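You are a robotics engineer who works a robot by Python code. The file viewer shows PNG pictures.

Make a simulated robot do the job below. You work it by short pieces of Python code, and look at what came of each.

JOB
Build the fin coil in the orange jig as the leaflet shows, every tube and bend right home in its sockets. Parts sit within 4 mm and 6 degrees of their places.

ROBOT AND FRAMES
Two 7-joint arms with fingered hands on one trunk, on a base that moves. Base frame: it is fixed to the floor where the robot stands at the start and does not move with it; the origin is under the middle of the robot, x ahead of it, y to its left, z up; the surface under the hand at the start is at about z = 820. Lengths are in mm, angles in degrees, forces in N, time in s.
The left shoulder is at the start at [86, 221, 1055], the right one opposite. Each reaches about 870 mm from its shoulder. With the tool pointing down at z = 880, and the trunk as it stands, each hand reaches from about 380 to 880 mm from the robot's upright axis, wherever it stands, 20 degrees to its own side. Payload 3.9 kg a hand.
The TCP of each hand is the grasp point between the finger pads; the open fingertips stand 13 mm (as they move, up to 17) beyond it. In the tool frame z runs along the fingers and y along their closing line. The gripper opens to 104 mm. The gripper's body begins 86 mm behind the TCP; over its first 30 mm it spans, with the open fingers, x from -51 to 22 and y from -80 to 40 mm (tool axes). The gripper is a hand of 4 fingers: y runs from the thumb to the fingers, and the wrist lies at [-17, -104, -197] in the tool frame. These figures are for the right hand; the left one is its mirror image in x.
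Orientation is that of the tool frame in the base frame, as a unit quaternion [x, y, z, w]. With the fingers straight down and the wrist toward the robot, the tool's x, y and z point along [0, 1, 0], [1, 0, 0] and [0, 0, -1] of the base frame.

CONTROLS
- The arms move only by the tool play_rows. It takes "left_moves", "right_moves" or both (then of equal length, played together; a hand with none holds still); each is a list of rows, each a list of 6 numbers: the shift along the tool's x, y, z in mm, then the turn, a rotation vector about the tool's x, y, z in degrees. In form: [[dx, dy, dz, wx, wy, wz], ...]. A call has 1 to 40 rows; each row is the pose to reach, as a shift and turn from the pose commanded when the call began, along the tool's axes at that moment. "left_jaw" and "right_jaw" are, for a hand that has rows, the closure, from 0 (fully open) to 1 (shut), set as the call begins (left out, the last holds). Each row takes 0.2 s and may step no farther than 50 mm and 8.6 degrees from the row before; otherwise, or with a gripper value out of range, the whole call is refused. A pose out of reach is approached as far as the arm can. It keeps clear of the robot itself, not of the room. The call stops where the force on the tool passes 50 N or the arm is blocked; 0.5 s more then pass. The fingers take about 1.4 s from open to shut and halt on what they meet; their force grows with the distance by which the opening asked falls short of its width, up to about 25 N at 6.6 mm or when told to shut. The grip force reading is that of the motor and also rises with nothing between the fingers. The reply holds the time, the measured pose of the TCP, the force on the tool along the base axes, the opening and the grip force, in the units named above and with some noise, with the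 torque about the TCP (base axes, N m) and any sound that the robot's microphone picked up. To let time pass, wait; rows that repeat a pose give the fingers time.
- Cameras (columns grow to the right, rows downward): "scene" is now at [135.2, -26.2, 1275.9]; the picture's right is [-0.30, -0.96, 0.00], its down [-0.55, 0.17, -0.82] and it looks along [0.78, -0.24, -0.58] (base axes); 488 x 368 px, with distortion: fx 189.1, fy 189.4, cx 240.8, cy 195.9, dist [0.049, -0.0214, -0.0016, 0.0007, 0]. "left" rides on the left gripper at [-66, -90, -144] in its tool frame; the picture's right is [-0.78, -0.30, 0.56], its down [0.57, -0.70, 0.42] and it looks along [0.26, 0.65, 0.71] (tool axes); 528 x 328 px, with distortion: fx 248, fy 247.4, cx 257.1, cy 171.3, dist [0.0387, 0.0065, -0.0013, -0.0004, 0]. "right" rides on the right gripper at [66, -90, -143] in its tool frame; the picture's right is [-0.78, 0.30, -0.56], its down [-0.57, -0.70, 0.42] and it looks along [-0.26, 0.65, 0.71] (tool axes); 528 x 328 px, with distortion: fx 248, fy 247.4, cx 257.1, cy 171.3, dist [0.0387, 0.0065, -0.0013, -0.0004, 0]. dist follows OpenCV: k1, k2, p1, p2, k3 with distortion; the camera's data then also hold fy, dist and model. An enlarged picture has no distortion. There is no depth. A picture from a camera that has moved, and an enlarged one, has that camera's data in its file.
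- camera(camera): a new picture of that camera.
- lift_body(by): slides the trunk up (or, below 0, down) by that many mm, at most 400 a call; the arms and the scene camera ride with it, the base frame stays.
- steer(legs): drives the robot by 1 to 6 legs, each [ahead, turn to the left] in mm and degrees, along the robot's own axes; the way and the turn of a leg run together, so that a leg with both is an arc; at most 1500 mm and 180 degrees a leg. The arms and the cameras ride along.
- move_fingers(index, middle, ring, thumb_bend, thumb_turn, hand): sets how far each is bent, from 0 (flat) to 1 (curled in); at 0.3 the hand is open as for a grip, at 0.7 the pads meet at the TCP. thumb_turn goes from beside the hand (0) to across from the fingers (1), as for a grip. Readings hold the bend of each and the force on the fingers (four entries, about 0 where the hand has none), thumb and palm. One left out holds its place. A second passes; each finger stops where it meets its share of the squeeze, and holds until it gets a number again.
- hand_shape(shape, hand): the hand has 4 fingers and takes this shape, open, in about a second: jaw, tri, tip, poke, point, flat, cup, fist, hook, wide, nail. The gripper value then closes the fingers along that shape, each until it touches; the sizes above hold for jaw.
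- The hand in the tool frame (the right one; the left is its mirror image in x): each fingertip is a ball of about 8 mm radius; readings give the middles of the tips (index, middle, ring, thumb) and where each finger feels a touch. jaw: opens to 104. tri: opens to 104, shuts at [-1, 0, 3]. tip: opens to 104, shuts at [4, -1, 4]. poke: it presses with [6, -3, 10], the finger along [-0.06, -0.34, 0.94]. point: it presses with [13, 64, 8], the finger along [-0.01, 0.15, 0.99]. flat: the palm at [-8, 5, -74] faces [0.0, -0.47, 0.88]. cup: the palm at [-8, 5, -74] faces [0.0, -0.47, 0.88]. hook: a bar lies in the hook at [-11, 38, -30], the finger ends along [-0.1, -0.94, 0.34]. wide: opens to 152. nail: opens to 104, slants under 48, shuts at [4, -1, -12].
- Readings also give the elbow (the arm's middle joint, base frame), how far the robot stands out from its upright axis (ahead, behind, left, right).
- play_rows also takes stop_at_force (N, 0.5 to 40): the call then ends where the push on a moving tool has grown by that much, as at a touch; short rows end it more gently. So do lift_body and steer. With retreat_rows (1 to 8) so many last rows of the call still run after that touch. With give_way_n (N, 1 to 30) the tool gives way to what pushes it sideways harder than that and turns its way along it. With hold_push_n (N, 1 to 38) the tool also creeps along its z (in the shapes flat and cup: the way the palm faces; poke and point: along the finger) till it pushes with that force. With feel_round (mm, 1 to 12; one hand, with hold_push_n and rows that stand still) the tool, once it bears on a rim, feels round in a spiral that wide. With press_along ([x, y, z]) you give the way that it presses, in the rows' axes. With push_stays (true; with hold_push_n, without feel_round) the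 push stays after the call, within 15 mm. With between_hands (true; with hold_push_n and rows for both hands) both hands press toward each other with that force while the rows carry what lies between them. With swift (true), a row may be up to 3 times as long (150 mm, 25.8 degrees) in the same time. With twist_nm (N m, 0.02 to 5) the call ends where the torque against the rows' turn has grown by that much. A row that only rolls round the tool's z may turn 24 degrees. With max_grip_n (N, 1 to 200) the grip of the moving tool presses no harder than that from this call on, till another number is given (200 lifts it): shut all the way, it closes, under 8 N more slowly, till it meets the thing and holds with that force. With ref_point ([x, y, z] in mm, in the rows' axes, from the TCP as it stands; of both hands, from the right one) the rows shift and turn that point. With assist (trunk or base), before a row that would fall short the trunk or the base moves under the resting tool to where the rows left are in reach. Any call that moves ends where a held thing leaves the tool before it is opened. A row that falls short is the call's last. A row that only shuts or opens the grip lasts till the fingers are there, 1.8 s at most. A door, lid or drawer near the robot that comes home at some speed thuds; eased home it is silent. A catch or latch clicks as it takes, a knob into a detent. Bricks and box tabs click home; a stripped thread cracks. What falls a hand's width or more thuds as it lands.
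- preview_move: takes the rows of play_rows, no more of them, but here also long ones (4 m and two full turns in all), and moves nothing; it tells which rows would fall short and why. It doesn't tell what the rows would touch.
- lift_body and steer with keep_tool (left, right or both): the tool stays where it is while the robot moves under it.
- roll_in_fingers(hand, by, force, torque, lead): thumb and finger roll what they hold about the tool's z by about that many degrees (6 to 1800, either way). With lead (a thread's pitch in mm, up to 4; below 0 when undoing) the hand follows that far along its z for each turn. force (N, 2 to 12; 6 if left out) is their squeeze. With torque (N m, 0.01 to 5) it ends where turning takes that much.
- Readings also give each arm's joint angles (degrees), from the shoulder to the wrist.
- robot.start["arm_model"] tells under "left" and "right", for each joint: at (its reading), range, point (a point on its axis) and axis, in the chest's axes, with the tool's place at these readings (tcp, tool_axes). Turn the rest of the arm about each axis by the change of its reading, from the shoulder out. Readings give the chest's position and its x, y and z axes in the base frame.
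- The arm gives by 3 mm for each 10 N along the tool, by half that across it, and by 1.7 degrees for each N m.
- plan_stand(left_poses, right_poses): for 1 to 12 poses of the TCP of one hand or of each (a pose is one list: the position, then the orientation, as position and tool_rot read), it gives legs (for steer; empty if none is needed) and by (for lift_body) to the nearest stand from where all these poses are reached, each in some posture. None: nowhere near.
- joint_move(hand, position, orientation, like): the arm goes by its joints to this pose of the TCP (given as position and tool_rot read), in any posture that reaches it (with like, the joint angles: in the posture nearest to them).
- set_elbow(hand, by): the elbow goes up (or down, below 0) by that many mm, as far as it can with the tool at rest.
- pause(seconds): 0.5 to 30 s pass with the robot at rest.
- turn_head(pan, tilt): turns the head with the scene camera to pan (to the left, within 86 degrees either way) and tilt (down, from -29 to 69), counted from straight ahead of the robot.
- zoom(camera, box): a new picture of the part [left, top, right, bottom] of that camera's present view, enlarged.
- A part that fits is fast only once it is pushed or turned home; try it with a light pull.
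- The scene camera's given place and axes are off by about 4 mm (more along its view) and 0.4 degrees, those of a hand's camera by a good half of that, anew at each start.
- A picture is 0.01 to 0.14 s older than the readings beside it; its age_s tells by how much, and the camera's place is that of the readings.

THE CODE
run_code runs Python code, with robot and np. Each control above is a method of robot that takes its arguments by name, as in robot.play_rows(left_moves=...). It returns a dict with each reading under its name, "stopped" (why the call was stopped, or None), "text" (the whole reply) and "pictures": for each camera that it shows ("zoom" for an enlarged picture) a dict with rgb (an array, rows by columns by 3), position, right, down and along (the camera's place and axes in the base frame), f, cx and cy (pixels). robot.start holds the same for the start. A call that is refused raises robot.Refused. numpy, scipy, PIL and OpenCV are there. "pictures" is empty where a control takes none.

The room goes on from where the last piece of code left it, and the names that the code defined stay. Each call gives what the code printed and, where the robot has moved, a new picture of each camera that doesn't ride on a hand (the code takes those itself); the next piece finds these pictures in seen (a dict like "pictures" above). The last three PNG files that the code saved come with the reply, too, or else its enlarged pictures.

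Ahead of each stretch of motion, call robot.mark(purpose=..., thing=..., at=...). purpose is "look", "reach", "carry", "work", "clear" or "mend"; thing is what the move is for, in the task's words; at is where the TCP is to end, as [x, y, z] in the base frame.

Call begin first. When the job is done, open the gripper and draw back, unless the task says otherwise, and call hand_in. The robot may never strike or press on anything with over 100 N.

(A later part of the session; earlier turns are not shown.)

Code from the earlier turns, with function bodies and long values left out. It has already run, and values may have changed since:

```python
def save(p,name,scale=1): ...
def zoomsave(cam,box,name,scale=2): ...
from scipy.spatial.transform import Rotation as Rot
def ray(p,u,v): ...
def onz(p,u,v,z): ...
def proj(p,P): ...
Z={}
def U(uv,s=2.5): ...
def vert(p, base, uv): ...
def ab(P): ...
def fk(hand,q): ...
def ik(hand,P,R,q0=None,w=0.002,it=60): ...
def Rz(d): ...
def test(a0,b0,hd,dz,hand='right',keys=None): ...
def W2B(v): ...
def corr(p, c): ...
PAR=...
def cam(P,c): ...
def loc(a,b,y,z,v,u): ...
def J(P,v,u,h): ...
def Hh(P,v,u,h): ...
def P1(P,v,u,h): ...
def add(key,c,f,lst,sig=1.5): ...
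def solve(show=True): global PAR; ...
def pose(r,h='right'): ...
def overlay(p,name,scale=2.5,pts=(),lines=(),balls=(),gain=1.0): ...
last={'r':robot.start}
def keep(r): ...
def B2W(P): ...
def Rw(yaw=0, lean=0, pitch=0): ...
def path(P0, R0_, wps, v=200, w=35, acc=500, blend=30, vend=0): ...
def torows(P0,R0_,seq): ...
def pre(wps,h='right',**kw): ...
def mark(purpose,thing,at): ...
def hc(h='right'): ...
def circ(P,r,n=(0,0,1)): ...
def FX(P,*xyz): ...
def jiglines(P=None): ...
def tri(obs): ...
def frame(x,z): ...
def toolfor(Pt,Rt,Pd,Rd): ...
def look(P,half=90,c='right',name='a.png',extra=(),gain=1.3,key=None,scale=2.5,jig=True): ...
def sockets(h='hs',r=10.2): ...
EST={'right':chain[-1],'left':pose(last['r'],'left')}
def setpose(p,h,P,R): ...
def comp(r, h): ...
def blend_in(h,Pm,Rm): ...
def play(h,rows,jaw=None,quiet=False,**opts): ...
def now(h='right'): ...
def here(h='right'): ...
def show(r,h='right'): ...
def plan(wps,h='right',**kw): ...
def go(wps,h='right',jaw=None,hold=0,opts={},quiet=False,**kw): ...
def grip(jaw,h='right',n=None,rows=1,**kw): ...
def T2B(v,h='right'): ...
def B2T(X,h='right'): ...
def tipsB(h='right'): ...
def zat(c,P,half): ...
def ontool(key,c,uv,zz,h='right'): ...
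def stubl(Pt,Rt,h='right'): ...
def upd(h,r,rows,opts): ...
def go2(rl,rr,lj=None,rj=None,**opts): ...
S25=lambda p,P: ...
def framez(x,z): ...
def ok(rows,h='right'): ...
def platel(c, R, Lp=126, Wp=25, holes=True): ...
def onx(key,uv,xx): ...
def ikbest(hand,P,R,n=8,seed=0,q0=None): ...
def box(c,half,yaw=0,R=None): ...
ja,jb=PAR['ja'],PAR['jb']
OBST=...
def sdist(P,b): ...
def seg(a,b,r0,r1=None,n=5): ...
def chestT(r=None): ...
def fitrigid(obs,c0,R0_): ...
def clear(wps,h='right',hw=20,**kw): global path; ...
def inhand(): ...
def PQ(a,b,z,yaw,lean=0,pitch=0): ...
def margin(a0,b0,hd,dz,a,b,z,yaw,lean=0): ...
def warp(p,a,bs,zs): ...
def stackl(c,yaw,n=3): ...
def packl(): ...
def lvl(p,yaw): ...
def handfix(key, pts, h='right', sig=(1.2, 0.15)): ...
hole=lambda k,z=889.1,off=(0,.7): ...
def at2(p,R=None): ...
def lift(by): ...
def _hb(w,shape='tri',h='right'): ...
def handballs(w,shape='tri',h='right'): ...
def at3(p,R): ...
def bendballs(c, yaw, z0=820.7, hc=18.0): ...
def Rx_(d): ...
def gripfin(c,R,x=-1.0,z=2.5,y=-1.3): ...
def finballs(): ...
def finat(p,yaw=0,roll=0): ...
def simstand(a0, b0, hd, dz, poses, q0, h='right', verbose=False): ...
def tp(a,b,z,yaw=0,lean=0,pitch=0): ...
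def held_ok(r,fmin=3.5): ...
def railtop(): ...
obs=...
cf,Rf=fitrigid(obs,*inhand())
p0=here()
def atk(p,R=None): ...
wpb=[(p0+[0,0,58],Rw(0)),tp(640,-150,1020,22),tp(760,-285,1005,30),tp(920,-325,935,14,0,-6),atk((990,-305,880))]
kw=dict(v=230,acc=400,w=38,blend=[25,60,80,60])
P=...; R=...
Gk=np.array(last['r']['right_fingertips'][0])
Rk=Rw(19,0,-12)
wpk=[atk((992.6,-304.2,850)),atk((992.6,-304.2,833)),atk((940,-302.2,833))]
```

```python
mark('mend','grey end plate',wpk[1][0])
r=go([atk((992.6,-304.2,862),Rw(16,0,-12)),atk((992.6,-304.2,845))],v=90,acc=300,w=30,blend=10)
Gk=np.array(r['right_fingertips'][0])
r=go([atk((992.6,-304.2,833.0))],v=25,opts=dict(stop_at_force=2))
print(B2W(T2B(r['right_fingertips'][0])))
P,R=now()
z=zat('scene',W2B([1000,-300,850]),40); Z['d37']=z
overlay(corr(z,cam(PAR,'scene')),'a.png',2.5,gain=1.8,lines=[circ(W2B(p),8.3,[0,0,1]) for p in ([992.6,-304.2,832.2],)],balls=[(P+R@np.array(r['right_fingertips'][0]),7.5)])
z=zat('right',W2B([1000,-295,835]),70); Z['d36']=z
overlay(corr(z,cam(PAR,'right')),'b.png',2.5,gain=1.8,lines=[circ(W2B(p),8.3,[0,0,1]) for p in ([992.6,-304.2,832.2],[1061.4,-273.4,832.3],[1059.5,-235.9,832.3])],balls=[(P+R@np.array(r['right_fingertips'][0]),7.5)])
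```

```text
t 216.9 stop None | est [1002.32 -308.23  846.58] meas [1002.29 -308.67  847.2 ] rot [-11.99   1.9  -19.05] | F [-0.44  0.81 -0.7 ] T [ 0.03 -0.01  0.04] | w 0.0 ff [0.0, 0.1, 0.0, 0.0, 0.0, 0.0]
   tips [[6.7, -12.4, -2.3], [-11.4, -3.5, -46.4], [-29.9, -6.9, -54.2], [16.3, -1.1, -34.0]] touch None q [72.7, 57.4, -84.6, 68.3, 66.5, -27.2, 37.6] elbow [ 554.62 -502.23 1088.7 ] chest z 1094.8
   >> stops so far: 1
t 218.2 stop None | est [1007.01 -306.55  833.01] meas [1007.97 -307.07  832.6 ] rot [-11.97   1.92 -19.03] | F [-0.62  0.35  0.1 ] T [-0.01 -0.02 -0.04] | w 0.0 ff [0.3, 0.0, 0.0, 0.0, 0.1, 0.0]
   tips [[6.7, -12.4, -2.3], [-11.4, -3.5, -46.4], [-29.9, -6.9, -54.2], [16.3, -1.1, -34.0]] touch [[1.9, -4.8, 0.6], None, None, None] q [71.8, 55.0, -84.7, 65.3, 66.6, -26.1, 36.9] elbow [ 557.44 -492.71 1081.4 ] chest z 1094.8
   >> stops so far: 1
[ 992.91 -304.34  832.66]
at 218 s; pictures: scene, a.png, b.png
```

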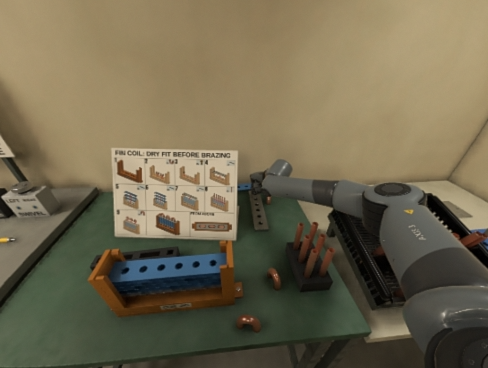

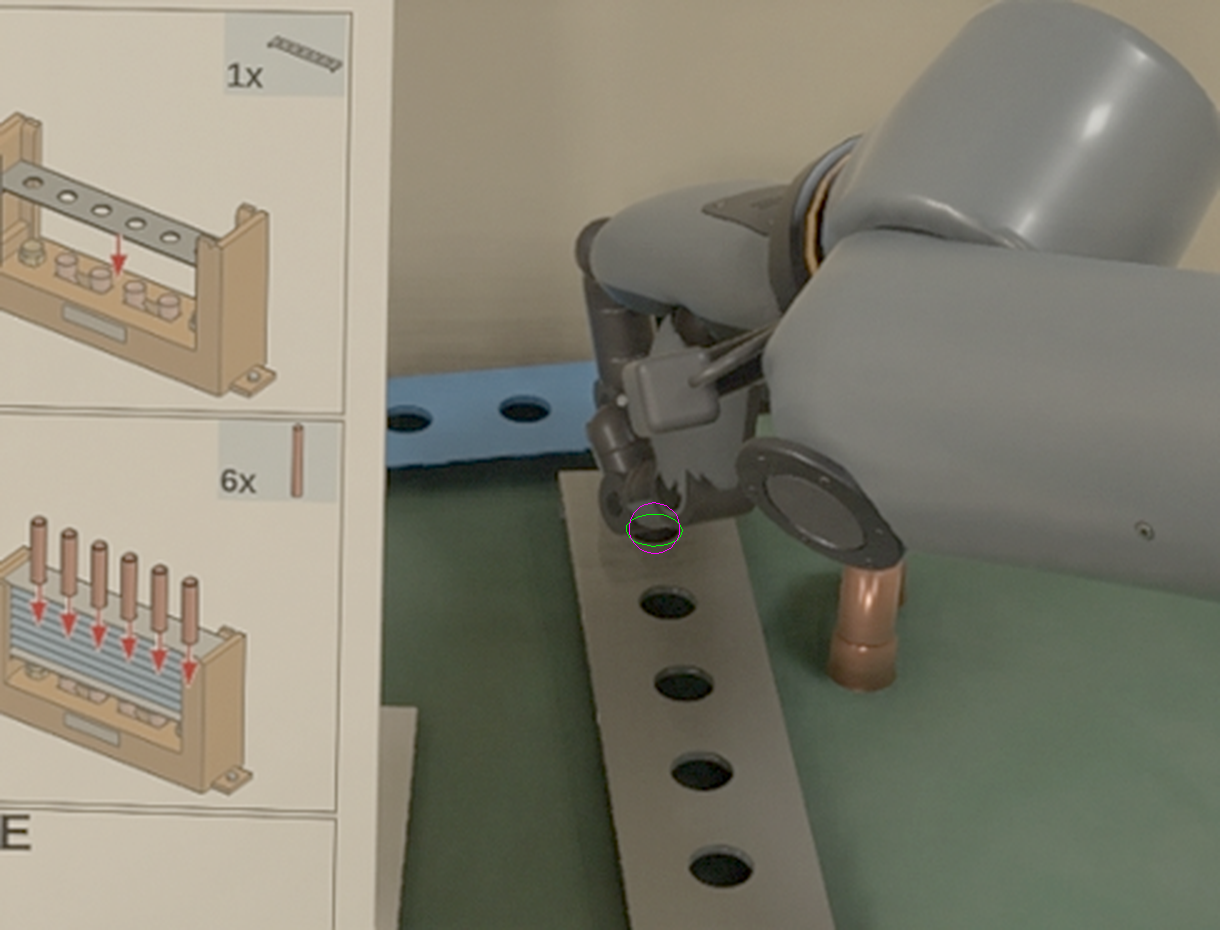

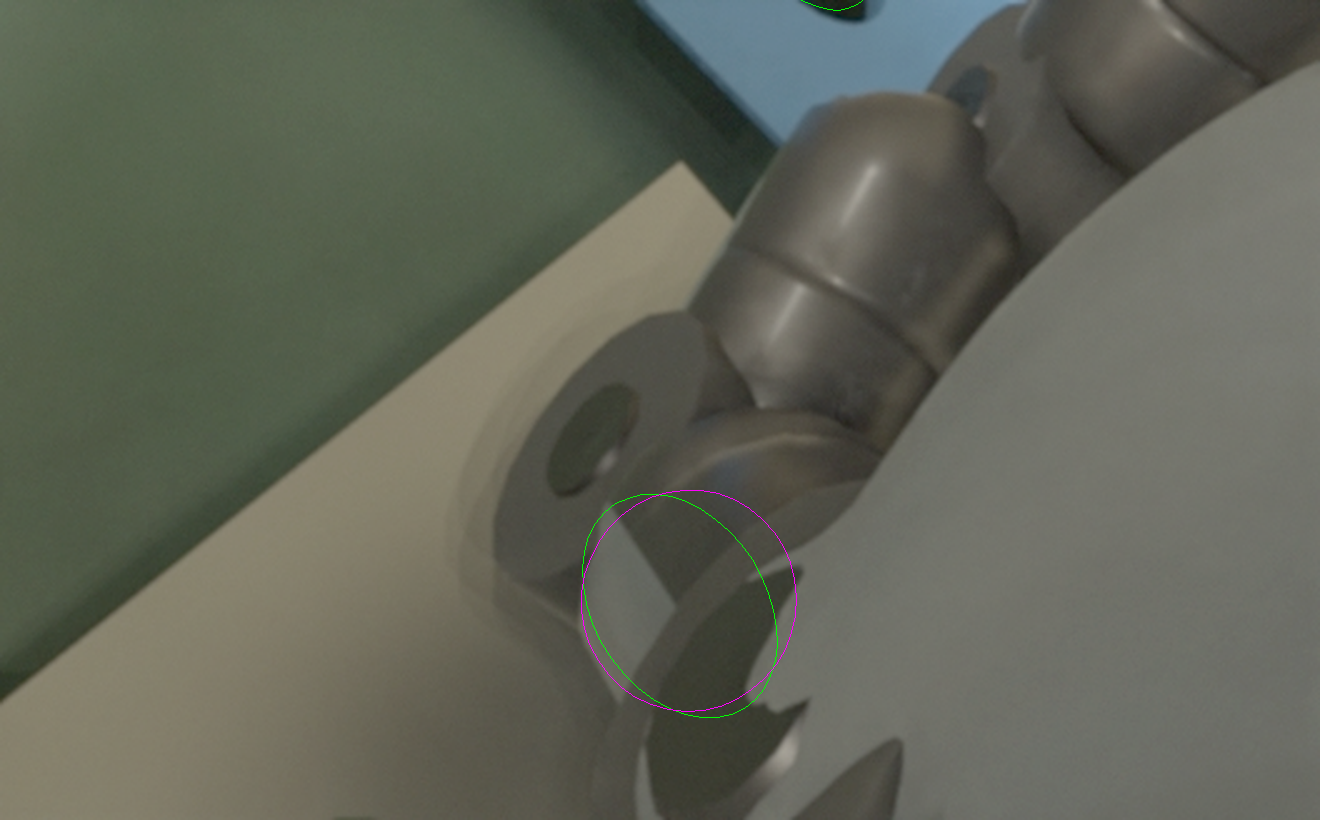

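```python
print(last['r']['right_bend'])
mark('mend','grey end plate',atk((940,-302.0,832.8))[0])
r=go([atk((940,-302.0,832.8))],v=60,acc=150)
P,R=now()
z=zat('scene',W2B([920,-300,835]),90); Z['d38']=z
OBST['plate2']=(np.array([846.5,-298.3,826.5]),)+OBST['plate2'][1:]
overlay(corr(z,cam(PAR,'scene')),'a.png',2.5,gain=1.8,lines=platel(W2B([846.5,-298.3,832.2]),Rw(87.8)))
Gk=np.array(r['right_fingertips'][0]); Rk2=Rw(10,0,-26)
wpk=[atk((942,-302,856)),atk((1045,-277,860),Rk2),atk((1061.4,-273.4,850),Rk2),atk((1061.4,-273.4,833),Rk2),atk((1035,-293,833),Rk2),atk((1022,-330,833),Rk2),atk((1022,-388,833),Rk2)]
clear(wpk,hw=8,shape='tip',lim=25,skip=('table','plate2','lowfin','coil'),v=150,acc=3000,blend=0)
Pb=W2B(wpk[3][0]); print([B2W(Pb+Rk2@np.array(t)).round(1) for t in ([-11,42,-38],[13,36,-36],[-35,42,-45],[-11,41,-80])])
```

```text
[0.75, 0.93, 0.95, 1.0, 0.85]
t 220.3 stop None | est [ 954.53 -303.63  833.57] meas [ 954.48 -303.45  833.4 ] rot [-11.86   2.12 -18.99] | F [-0.45  0.5   0.  ] T [ 0.01  0.03 -0.03] | w 0.0 ff [0.0, 0.0, 0.0, 0.1, 0.0, 0.0]
   tips [[5.5, -11.5, -1.5], [-11.4, -3.5, -46.4], [-29.9, -6.9, -54.2], [18.2, 1.2, -33.7]] touch None q [67.7, 65.2, -83.4, 83.4, 50.9, -28.4, 53.4] elbow [ 529.11 -540.39 1089.4 ] chest z 1095.6
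   >> stops so far: 1
11 rows; near: {('leaflet', 'cam'): (15.2, 2), ('tubes', 'forearm'): (-10.5, 6), ('wall', 'index'): (11.2, 5), ('wall', 'ring'): (8.1, 5), ('wall', 'middle'): (5.7, 5), ('bend3', 'thumb'): (-6.0, 9), ('crate', 'forearm'): (17.6, 10)} | end q [ 58.  59. -74.  61.  25. -14.  71.]
[array([1095.9, -284.1,  889.3]), array([1087.2, -261.2,  884.8]), array([1097. , -308.2,  895.6]), array([1076.8, -287.4,  926.6])]
at 220 s; pictures: scene, a.png
```

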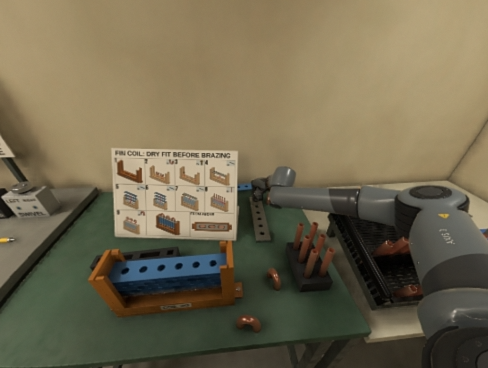

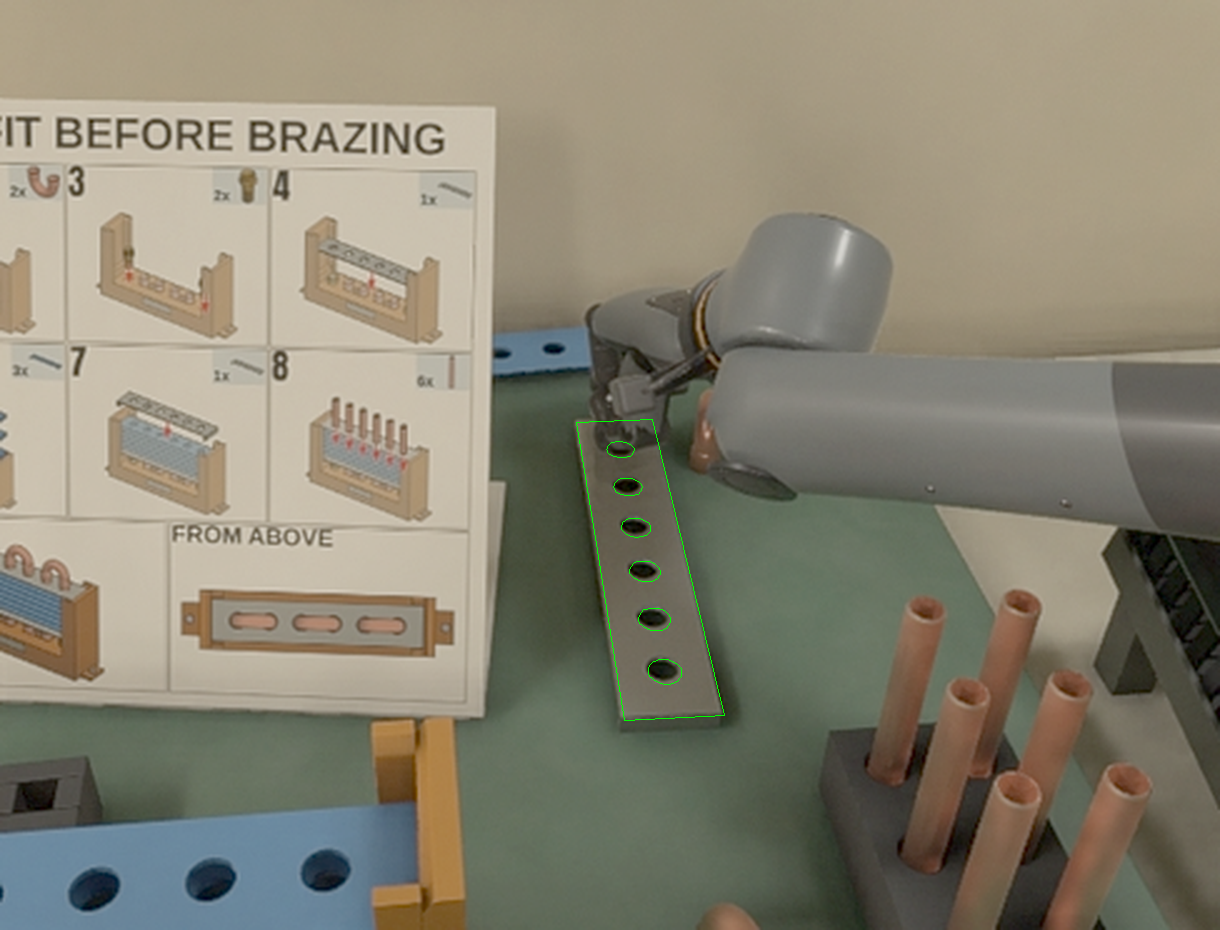

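```python
_handballs_tip=handballs
def handballs(w,shape='tri',h='right'):
    if shape!='poke': return _handballs_tip(w,shape,h)
    P,r,nm=_handballs_tip(0,'tip',h); k=[i for i,n in enumerate(nm) if n not in('thumb','index')]
    T=seg((18,1,-34),(8,-17,-28),8.5,10.5,3)+seg((8,-17,-28),(0,-35,-45),10.5,13,3)+seg((0,-35,-45),(3,-30,-80),13,20,4)
    I=seg((6,-11.5,-1.5),(8,0,-13),7.5,9,3)+seg((8,0,-13),(12,22,-33),9,10,3)+seg((12,22,-33),(13,30,-80),10,11,4)
    return np.vstack([P[k],[b[0] for b in T+I]]),np.r_[r[k],[b[1] for b in T+I]],[nm[i] for i in k]+['thumb']*len(T)+['index']*len(I)
for yw,pt in ((8,-20),(14,-21)):
    Rk2=Rw(yw,0,pt); Rk3=Rw(6,0,-10)
    wpk=[atk((942,-302,858)),atk((1045,-277,862),Rk2),atk((1061.2,-273.4,850),Rk2),atk((1061.2,-273.4,833),Rk2),atk((1036,-293,833),Rw(8,0,-15)),atk((1023,-330,833),Rk3),atk((1023,-388,833),Rk3)]
    clear(wpk,hw=8,shape='poke',lim=25,skip=('table','plate2','lowfin','coil'),v=80,acc=3000,blend=0)
```

```text
19 rows; near: {('bend3', 'ring'): (22.6, 0), ('bend3', 'thumb'): (-0.4, 16), ('leaflet', 'cam'): (11.7, 4), ('wall', 'ring'): (3.8, 9), ('wall', 'middle'): (1.0, 9), ('wall', 'index'): (14.7, 9), ('tubes', 'forearm'): (14.1, 10), ('wall', 'palm'): (17.8, 9)} | end q [ 71.  52. -82.  52.  70. -31.  36.]
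19 rows; near: {('bend3', 'ring'): (22.6, 0), ('bend3', 'thumb'): (-0.5, 16), ('leaflet', 'cam'): (18.1, 4), ('wall', 'ring'): (1.0, 9), ('wall', 'middle'): (0.8, 9), ('wall', 'palm'): (15.1, 9), ('wall', 'index'): (16.5, 9), ('tubes', 'forearm'): (16.7, 10)} | end q [ 72.  53. -84.  52.  71. -30.  36.]
at 220 s; pictures: scene
```

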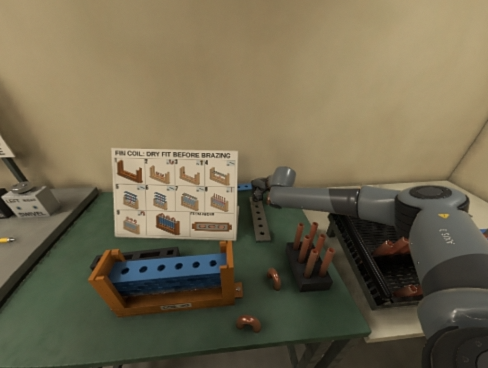

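```python
Rk2=Rw(9,0,-21)
wpk=[atk((942,-302,850)),atk((985,-300,862),Rw(16,0,-15)),atk((1052,-276,858),Rk2),atk((1061.0,-273.4,845),Rk2)]
kw=dict(v=130,acc=300,w=30,blend=[8,25,8])
if clear(wpk,hw=8,shape='poke',lim=15,skip=('table','plate2','lowfin','coil'),**kw):
    mark('mend','last fin',atk((1061.0,-273.4,833),Rk2)[0])
    r=go(wpk,**kw)
    Gk=np.array(r['right_fingertips'][0]); P,R=now(); print(B2W(T2B(Gk)))
    L=[circ(W2B(p),8.3,[0,0,1]) for p in ([1061.4,-273.4,832.3],[1059.5,-235.9,832.3],[1057.5,-198,832.3])]
    z=zat('right',W2B([1060,-245,835]),90); Z['d39']=z
    overlay(corr(z,cam(PAR,'right')),'b.png',2.5,gain=1.8,lines=L,balls=[(P+R@Gk,7.5)])
    z=zat('scene',W2B([900,-330,900]),150)
    overlay(corr(z,cam(PAR,'scene')),'a.png',2.5,gain=1.8,lines=L,balls=[(P+R@Gk,7.5)])
```

```text
8 rows; near: {('wall', 'ring'): (4.3, 7), ('wall', 'middle'): (1.9, 7)} | end q [ 73.  37. -84.  39.  51. -22.  53.]
t 222.4 stop None | est [1072.78 -277.5   848.14] meas [1071.3  -278.93  849.4 ] rot [-21.     1.76  -8.99] | F [ 0.51 -0.69  0.2 ] T [-0.01  0.01 -0.01] | w 0.0 ff [0.1, 0.0, 0.0, 0.0, 0.1, 0.1]
   tips [[6.0, -10.9, -2.7], [-11.4, -3.5, -46.4], [-29.9, -6.9, -54.2], [17.5, -2.4, -35.0]] touch None q [72.1, 37.9, -83.1, 40.7, 49.8, -21.8, 53.8] elbow [ 572.83 -415.74 1054.7 ] chest z 1096.0
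   >> stops so far: 1
[1060.83 -273.33  846.75]
at 222 s; pictures: scene, b.png, a.png
```

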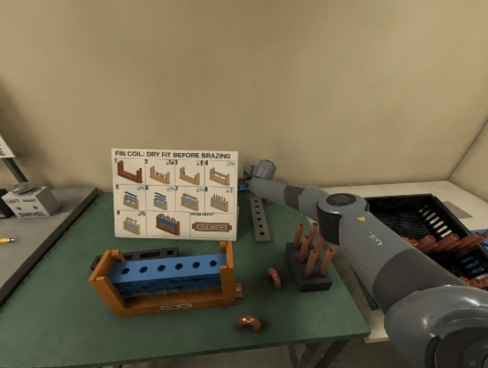

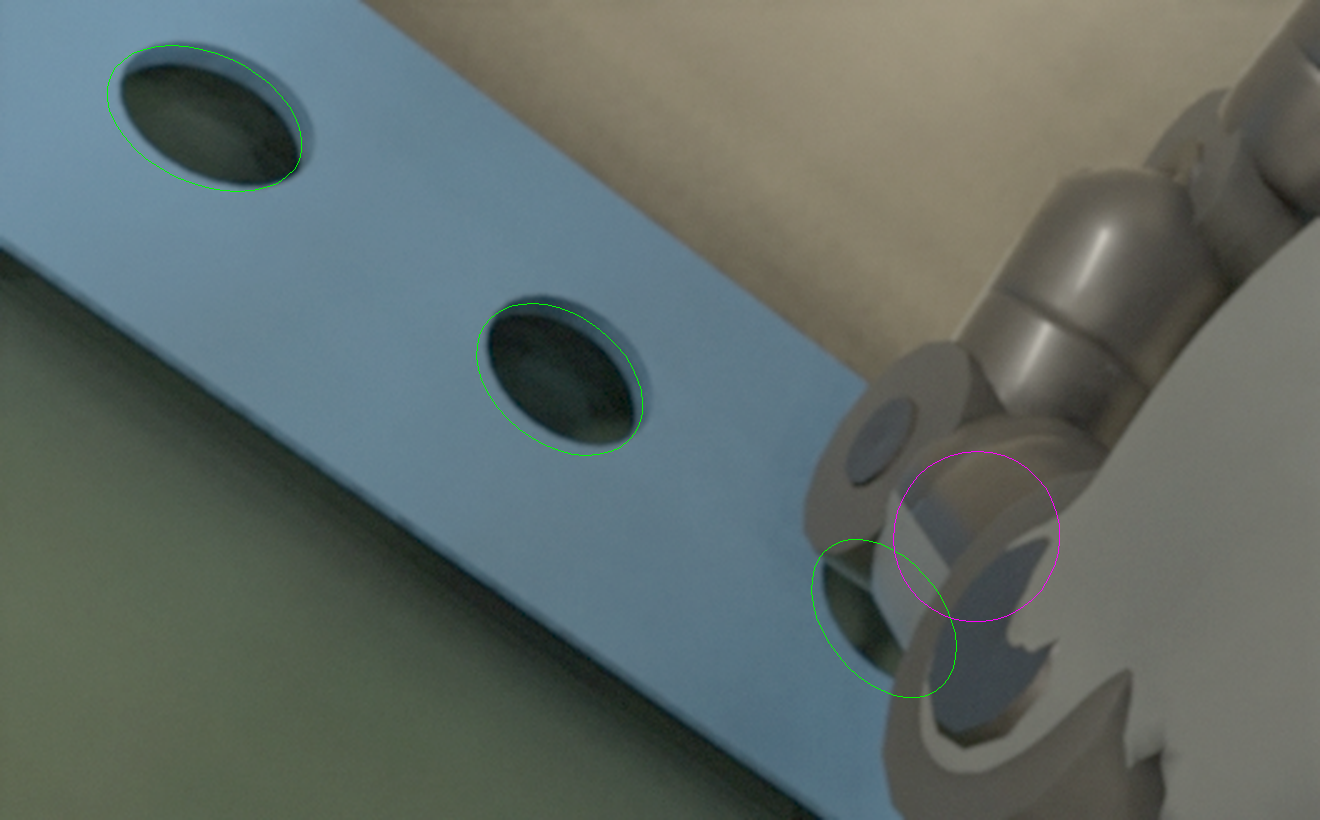

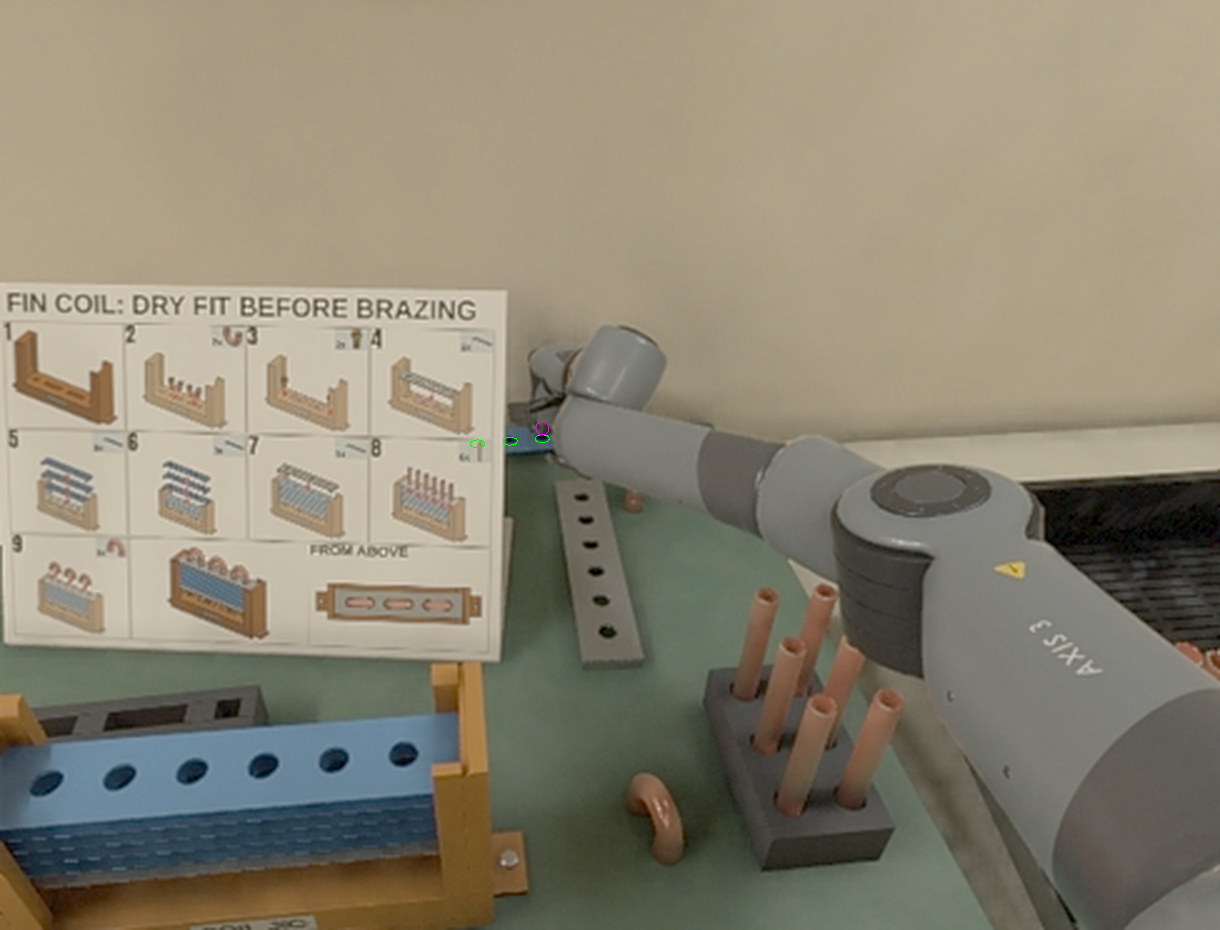

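```python
r=go([atk((1061.5,-273.7,833.0),Rk2)],v=25,opts=dict(stop_at_force=2.5))
print(B2W(T2B(r['right_fingertips'][0])))
if r['stopped'] is None or B2W(T2B(r['right_fingertips'][0]))[2]<835:
    zb=max(833.0,B2W(T2B(Gk))[2]); Rk3=Rw(6,0,-9)
    wpk=[atk((1032,-286,zb),Rw(8,0,-16)),atk((1020,-320,zb),Rk3),atk((1026,-355,zb),Rk3),atk((1026,-385,zb),Rk3)]
    kw=dict(v=70,acc=150,w=20,blend=20)
    if clear(wpk,hw=8,shape='poke',lim=15,skip=('table','plate2','lowfin','coil'),**kw):
        mark('mend','last fin',wpk[-1][0])
        r=go(wpk,**kw)
z=zat('right',W2B([1030,-300,835]),120); Z['d40']=z
overlay(corr(z,cam(PAR,'right')),'b.png',2.5,gain=1.8)
z=zat('scene',W2B([1020,-320,840]),60); Z['d41']=z
overlay(corr(z,cam(PAR,'scene')),'a.png',2.5,gain=1.8)
```

```text
t 223.8 stop None | est [1073.44 -277.66  834.25] meas [1072.85 -277.77  833.8 ] rot [-21.     1.68  -8.81] | F [0.58 0.16 0.3 ] T [-0.01  0.01  0.  ] | w 0.0 ff [0.0, 0.0, 0.0, 0.0, 0.0, 0.0]
   tips [[6.3, -13.5, -2.6], [-11.4, -3.5, -46.4], [-29.9, -6.9, -54.2], [17.5, -2.4, -35.0]] touch None q [71.3, 35.3, -83.3, 36.9, 49.8, -20.4, 53.5] elbow [ 576.11 -403.08 1044.1 ] chest z 1096.0
   >> stops so far: 1
[1059.09 -273.54  831.83]
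12 rows; near: {('tubes', 'forearm'): (10.1, 0), ('wall', 'ring'): (6.2, 0), ('wall', 'middle'): (3.8, 0), ('bend3', 'thumb'): (2.4, 7)} | end q [ 71.  50. -81.  49.  73. -32.  32.]
t 227.5 stop None | est [1037.54 -389.78  832.08] meas [1036.8  -390.17  831.5 ] rot [-8.98  0.37 -5.96] | F [ 0.2  -0.36 -0.2 ] T [ 0.01 -0.04  0.03] | w 0.0 ff [0.1, 0.0, 0.0, 0.0, 0.0, 0.1]
   tips [[6.3, -13.5, -2.6], [-11.4, -3.5, -46.4], [-29.9, -6.9, -54.2], [17.5, -2.4, -35.0]] touch None q [71.0, 50.7, -80.9, 49.4, 71.9, -32.2, 33.0] elbow [ 561.43 -472.98 1074.7 ] chest z 1096.5
   >> stops so far: 1
at 227 s; pictures: scene, b.png, a.png
```

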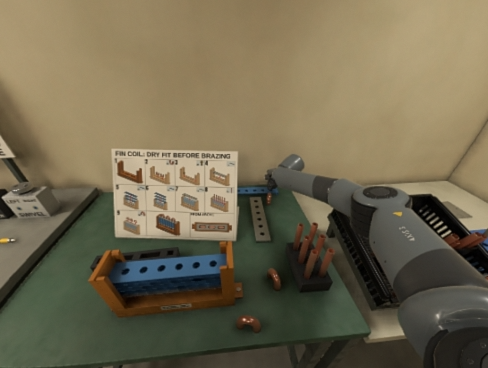

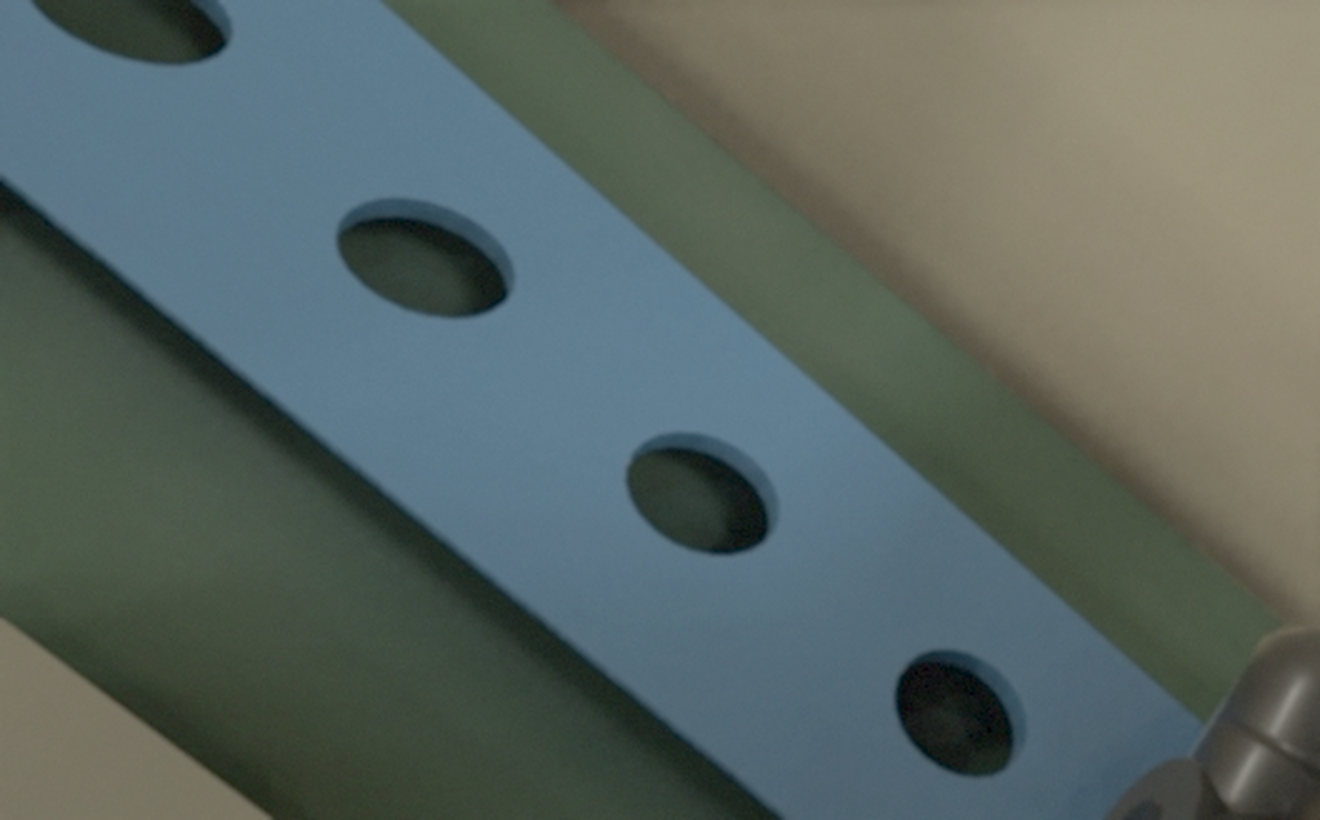

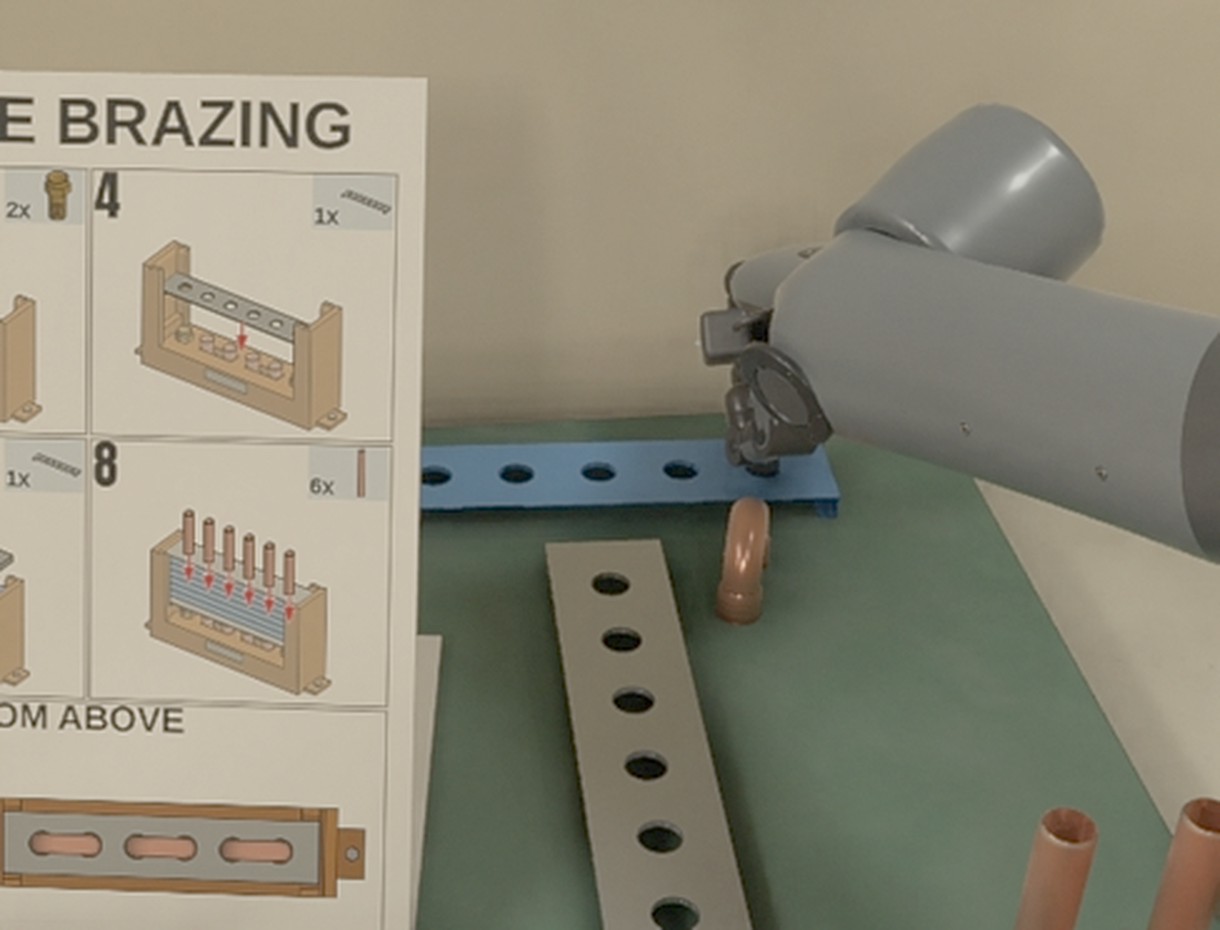

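```python
c40=corr(Z['d40'],cam(PAR,'right')); c41=corr(Z['d41'],cam(PAR,'scene'))
H=[B2W(onz(c40,*U(uv),832.3)) for uv in ((961,712),(703,492),(426,257))]; print(np.round(H,1))
H2=[B2W(onz(c41,*U(uv),832.3)) for uv in ((680,469),(598,471),(516,473),(435,475))]; print(np.round(H2,1))
d=H[2]-H[0]; yc=-np.degrees(np.arctan2(d[0],d[1])); cc=H[1]+d/np.linalg.norm(d)*19; print(cc,yc)
cb=W2B(cc); Rb=Rw(yc); tg,Rg=gripfin(cb,Rb,x=-1.5,y=-1.8,z=2.0); print(tg)
OBST['lowfin']=(np.array([cc[0],cc[1],826.5]),np.array([25,126,5.8]),Rz(yc))
p0=here(); Rc=EST['right'][1]
wpu=[(p0+[3,0,20],Rc),(np.array([1024,-350,875.]),Rw(2,0,-5)),(np.array([1022,tg[1]-8,878.]),Rw(yc+2,0,-0.8))]
clear(wpu,hw=8,shape='poke',lim=20,skip=('table','lowfin'))
clear(wpu+[(tg+[0,0,35],Rg),(tg,Rg)],hw=39,lim=20,skip=('table','lowfin'))
```

```text
[[1026.4 -347.8  832.3]
 [1028.4 -310.3  832.3]
 [1030.4 -272.8  832.3]]
[[1028.  -347.1  832.3]
 [1030.  -309.1  832.3]
 [1032.  -271.3  832.3]
 [1034.  -234.   832.3]]
[1029.46 -291.3   832.3 ] -3.0618100008381735
[1031.31 -289.9   834.32]
5 rows; near: {('bend3', 'thumb'): (15.6, 0)} | end q [ 80.  42. -82.  46.  72. -50.  44.]
7 rows; near: {('wall', 'index'): (18.0, 5), ('wall', 'middle'): (6.1, 0), ('bend3', 'thumb'): (1.7, 1), ('leaflet', 'forearm'): (19.4, 4), ('plate2', 'thumb'): (8.9, 6)} | end q [ 79.  30. -83.  30.  74. -46.  40.]
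at 227 s; pictures: scene
```

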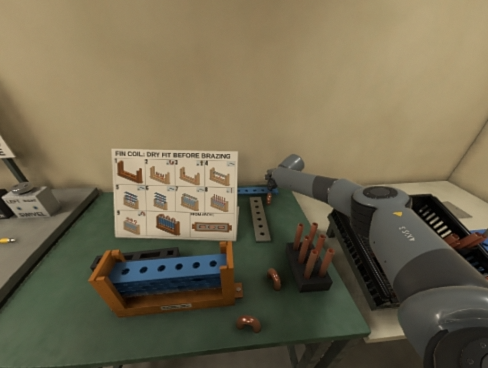

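```python
mark('reach','last fin',tg)
r=go(wpu,v=130,acc=300,w=30,blend=[8,25])
r=keep(robot.hand_shape(shape='tri',hand='right')); show(r)
z=zat('right',cb+Rb[:,0]*55,130); Z['d42']=z
overlay(corr(z,cam(PAR,'right')),'b.png',2.5,gain=1.8,lines=platel(cb,Rb))
z=zat('scene',cb+W2B([0,-40,0]),50); Z['d43']=z
overlay(corr(z,cam(PAR,'scene')),'a.png',2.5,gain=1.8,lines=platel(cb,Rb))
```

```text
t 229.4 stop None | est [1021.88 -297.99  877.98] meas [1021.21 -298.77  878.8 ] rot [-0.78 -0.02  1.04] | F [-0.13 -0.66  0.1 ] T [ 0.01 -0.01 -0.01] | w 0.0 ff [0.0, 0.1, 0.0, 0.0, 0.0, 0.0]
   tips [[6.3, -13.5, -2.6], [-11.4, -3.5, -46.4], [-29.9, -6.9, -54.2], [17.5, -2.4, -35.0]] touch None q [80.0, 42.2, -82.2, 47.5, 71.3, -50.2, 44.3] elbow [ 579.21 -420.7  1103.1 ] chest z 1098.1
   >> stops so far: 1
t 230.3 stop None | est [1021.88 -297.99  877.98] meas [1020.5  -297.72  879.2 ] rot [-0.78 -0.02  1.04] | F [-0.1  -0.76 -0.3 ] T [-0.01 -0.02 -0.02] | w 92.0 ff [0.0, 0.0, 0.1, 0.0, 0.0, 0.0]
   tips [[11.9, 56.5, 3.3], [-11.1, 53.2, 4.3], [-29.9, -6.9, -54.2], [1.5, -56.7, 2.2]] touch None q [80.1, 42.2, -82.2, 47.5, 71.3, -50.2, 44.2] elbow [ 579.2  -420.29 1100.6 ] chest z 1098.1
   >> stops so far: 1
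at 231 s; pictures: scene, b.png, a.png
```

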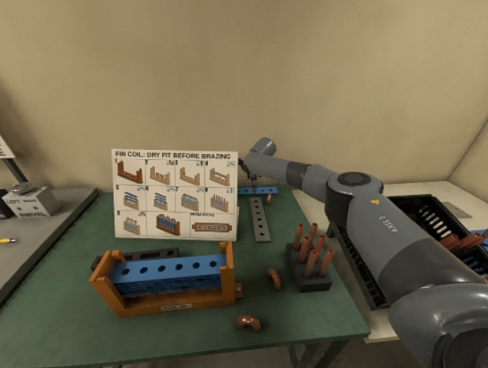

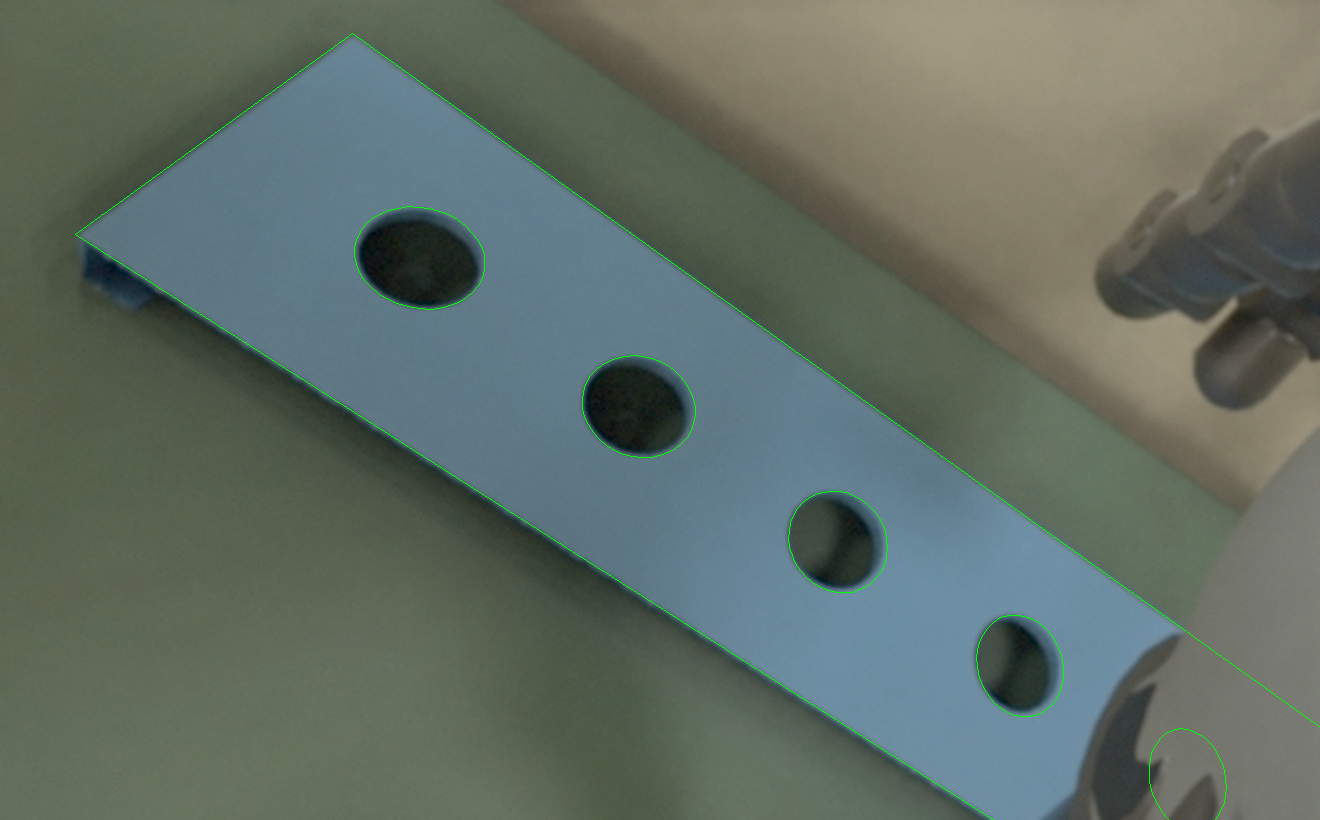

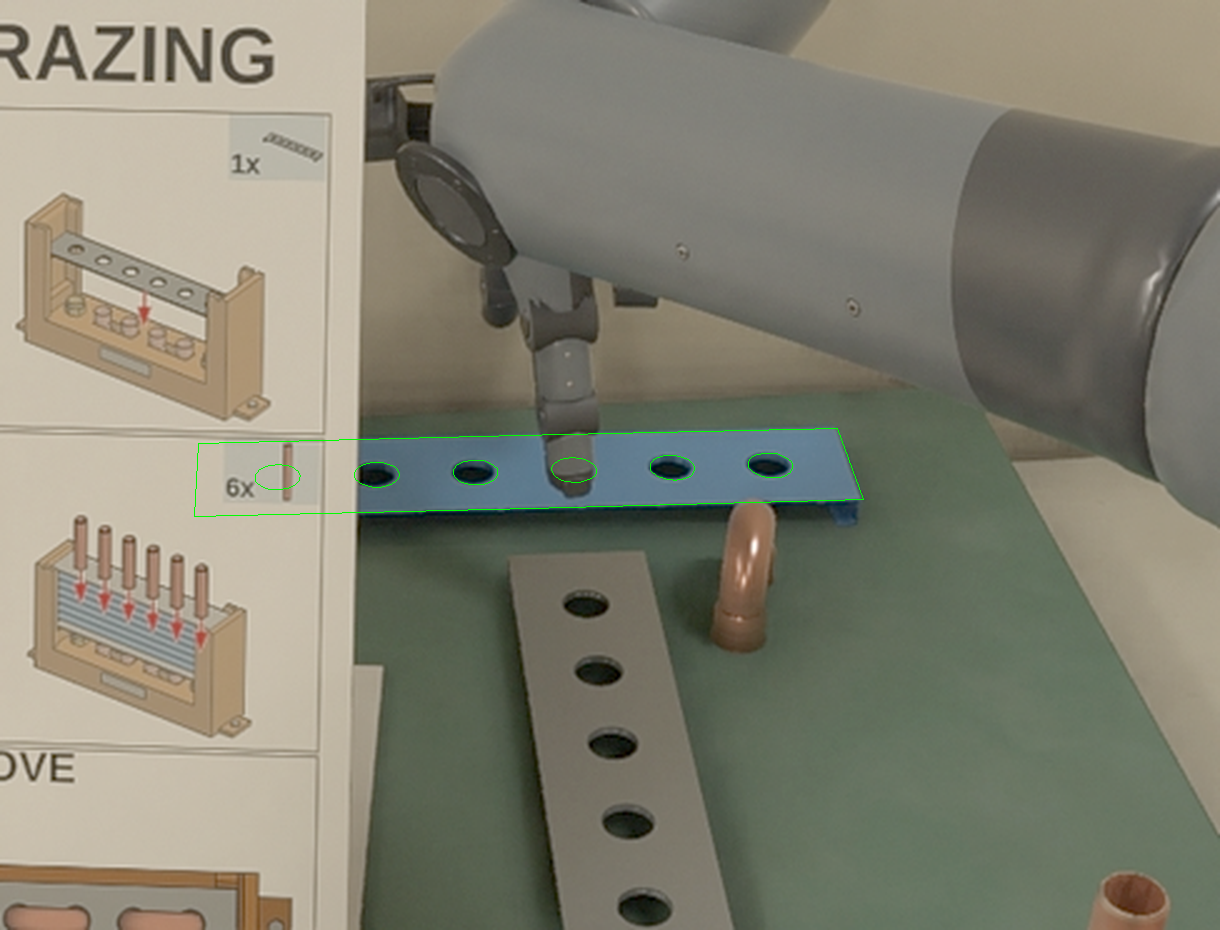

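```python
r=go([(tg+[-1.5,0,32],Rg)],jaw=0.40,v=20,w=10)
r=go([(tg+[0,0,20],Rg),(tg,Rg)],v=60,acc=200,blend=5)
if r['stopped'] is None and np.linalg.norm(r['right_contact_force'])<2.5:
    r=grip(0.62,n=5.0,rows=7)
    if held_ok(r):
        P,R=now(); PtP=R.T@(cb-P); RtP=R.T@Rb; c0=B2W(cb); print(PtP)
        mark('carry','fin',finat((ja,jb,997))[0])
        r=go([finat(c0+[-1,-1,16],-2.5,0)],v=30,acc=60,w=20)
z=zat('right',T2B([45,0,2]),130); Z['d32']=z
overlay(corr(z,cam(PAR,'right')),'b.png',2.5,gain=1.6,lines=platel(*inhand()))
```

```text
t 231.9 stop None | est [1029.95 -289.62  866.64] meas [1029.84 -288.12  867.4 ] rot [-0.76  0.02  2.99] | F [ 0.11 -0.38 -0.2 ] T [ 0.02 -0.03  0.03] | w 62.8 ff [0.0, 0.1, 0.1, 0.0, 0.0, 0.0]
   tips [[9.7, 38.4, 3.7], [-10.7, 38.9, 4.1], [-30.0, -7.4, -55.0], [-0.1, -40.4, 3.6]] touch None q [80.2, 36.1, -82.3, 38.5, 72.1, -49.6, 43.1] elbow [ 582.22 -391.59 1091.9 ] chest z 1098.1
   >> stops so far: 1
t 233.8 stop None | est [1031.23 -290.07  834.14] meas [1032.42 -289.89  833.8 ] rot [-0.79 -0.03  2.99] | F [-0.91  0.26  0.  ] T [ 0.02  0.01 -0.01] | w 63.3 ff [0.0, 0.1, 0.0, 0.0, 0.1, 0.0]
   tips [[9.7, 38.4, 3.7], [-10.7, 38.9, 4.1], [-29.4, -6.8, -54.5], [-0.1, -40.4, 3.6]] touch None q [78.0, 31.6, -82.2, 31.7, 72.5, -46.4, 40.8] elbow [ 577.84 -374.95 1071.7 ] chest z 1098.1
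   >> stops so far: 1
t 235.8 stop None | est [1031.19 -290.15  833.99] meas [1032.42 -289.89  833.7 ] rot [-0.79 -0.02  2.95] | F [-0.02  0.03  0.16] T [ 0.03 -0.   -0.01] | w 45.4 ff [2.7, 2.2, 0.0, 0.0, 4.8, 0.0]
   tips [[10.8, 30.0, 3.4], [-11.3, 30.4, 2.8], [-30.4, -6.6, -63.0], [-0.5, -32.2, 3.4]] touch [[10.0, 24.4, 4.2], [-11.3, 23.7, 3.1], None, [-0.2, -25.4, 3.2]] q [77.9, 31.6, -82.2, 31.7, 72.5, -46.4, 40.8] elbow [ 577.84 -374.95 1071.7 ] chest z 1098.1
   >> stops so far: 1
[-1.24 -1.69  1.67]
t 237.3 stop None | est [1029.83 -291.01  850.32] meas [1028.83 -290.8   851.  ] rot [-0.79 -0.01  2.61] | F [-0.14 -0.25 -0.7 ] T [-0.03  0.02  0.  ] | w 45.4 ff [2.7, 2.1, 0.0, 0.0, 4.8, 0.1]
   tips [[10.8, 30.0, 3.4], [-11.3, 30.4, 2.8], [-30.4, -6.6, -63.0], [-0.5, -32.2, 3.4]] touch [[9.8, 25.7, 4.7], [-11.2, 24.2, 3.2], None, [0.0, -25.6, 2.6]] q [78.7, 34.6, -81.5, 36.4, 71.2, -48.3, 42.5] elbow [ 579.23 -383.91 1083.5 ] chest z 1098.1
   >> stops so far: 1
at 237 s; pictures: scene, b.png
```

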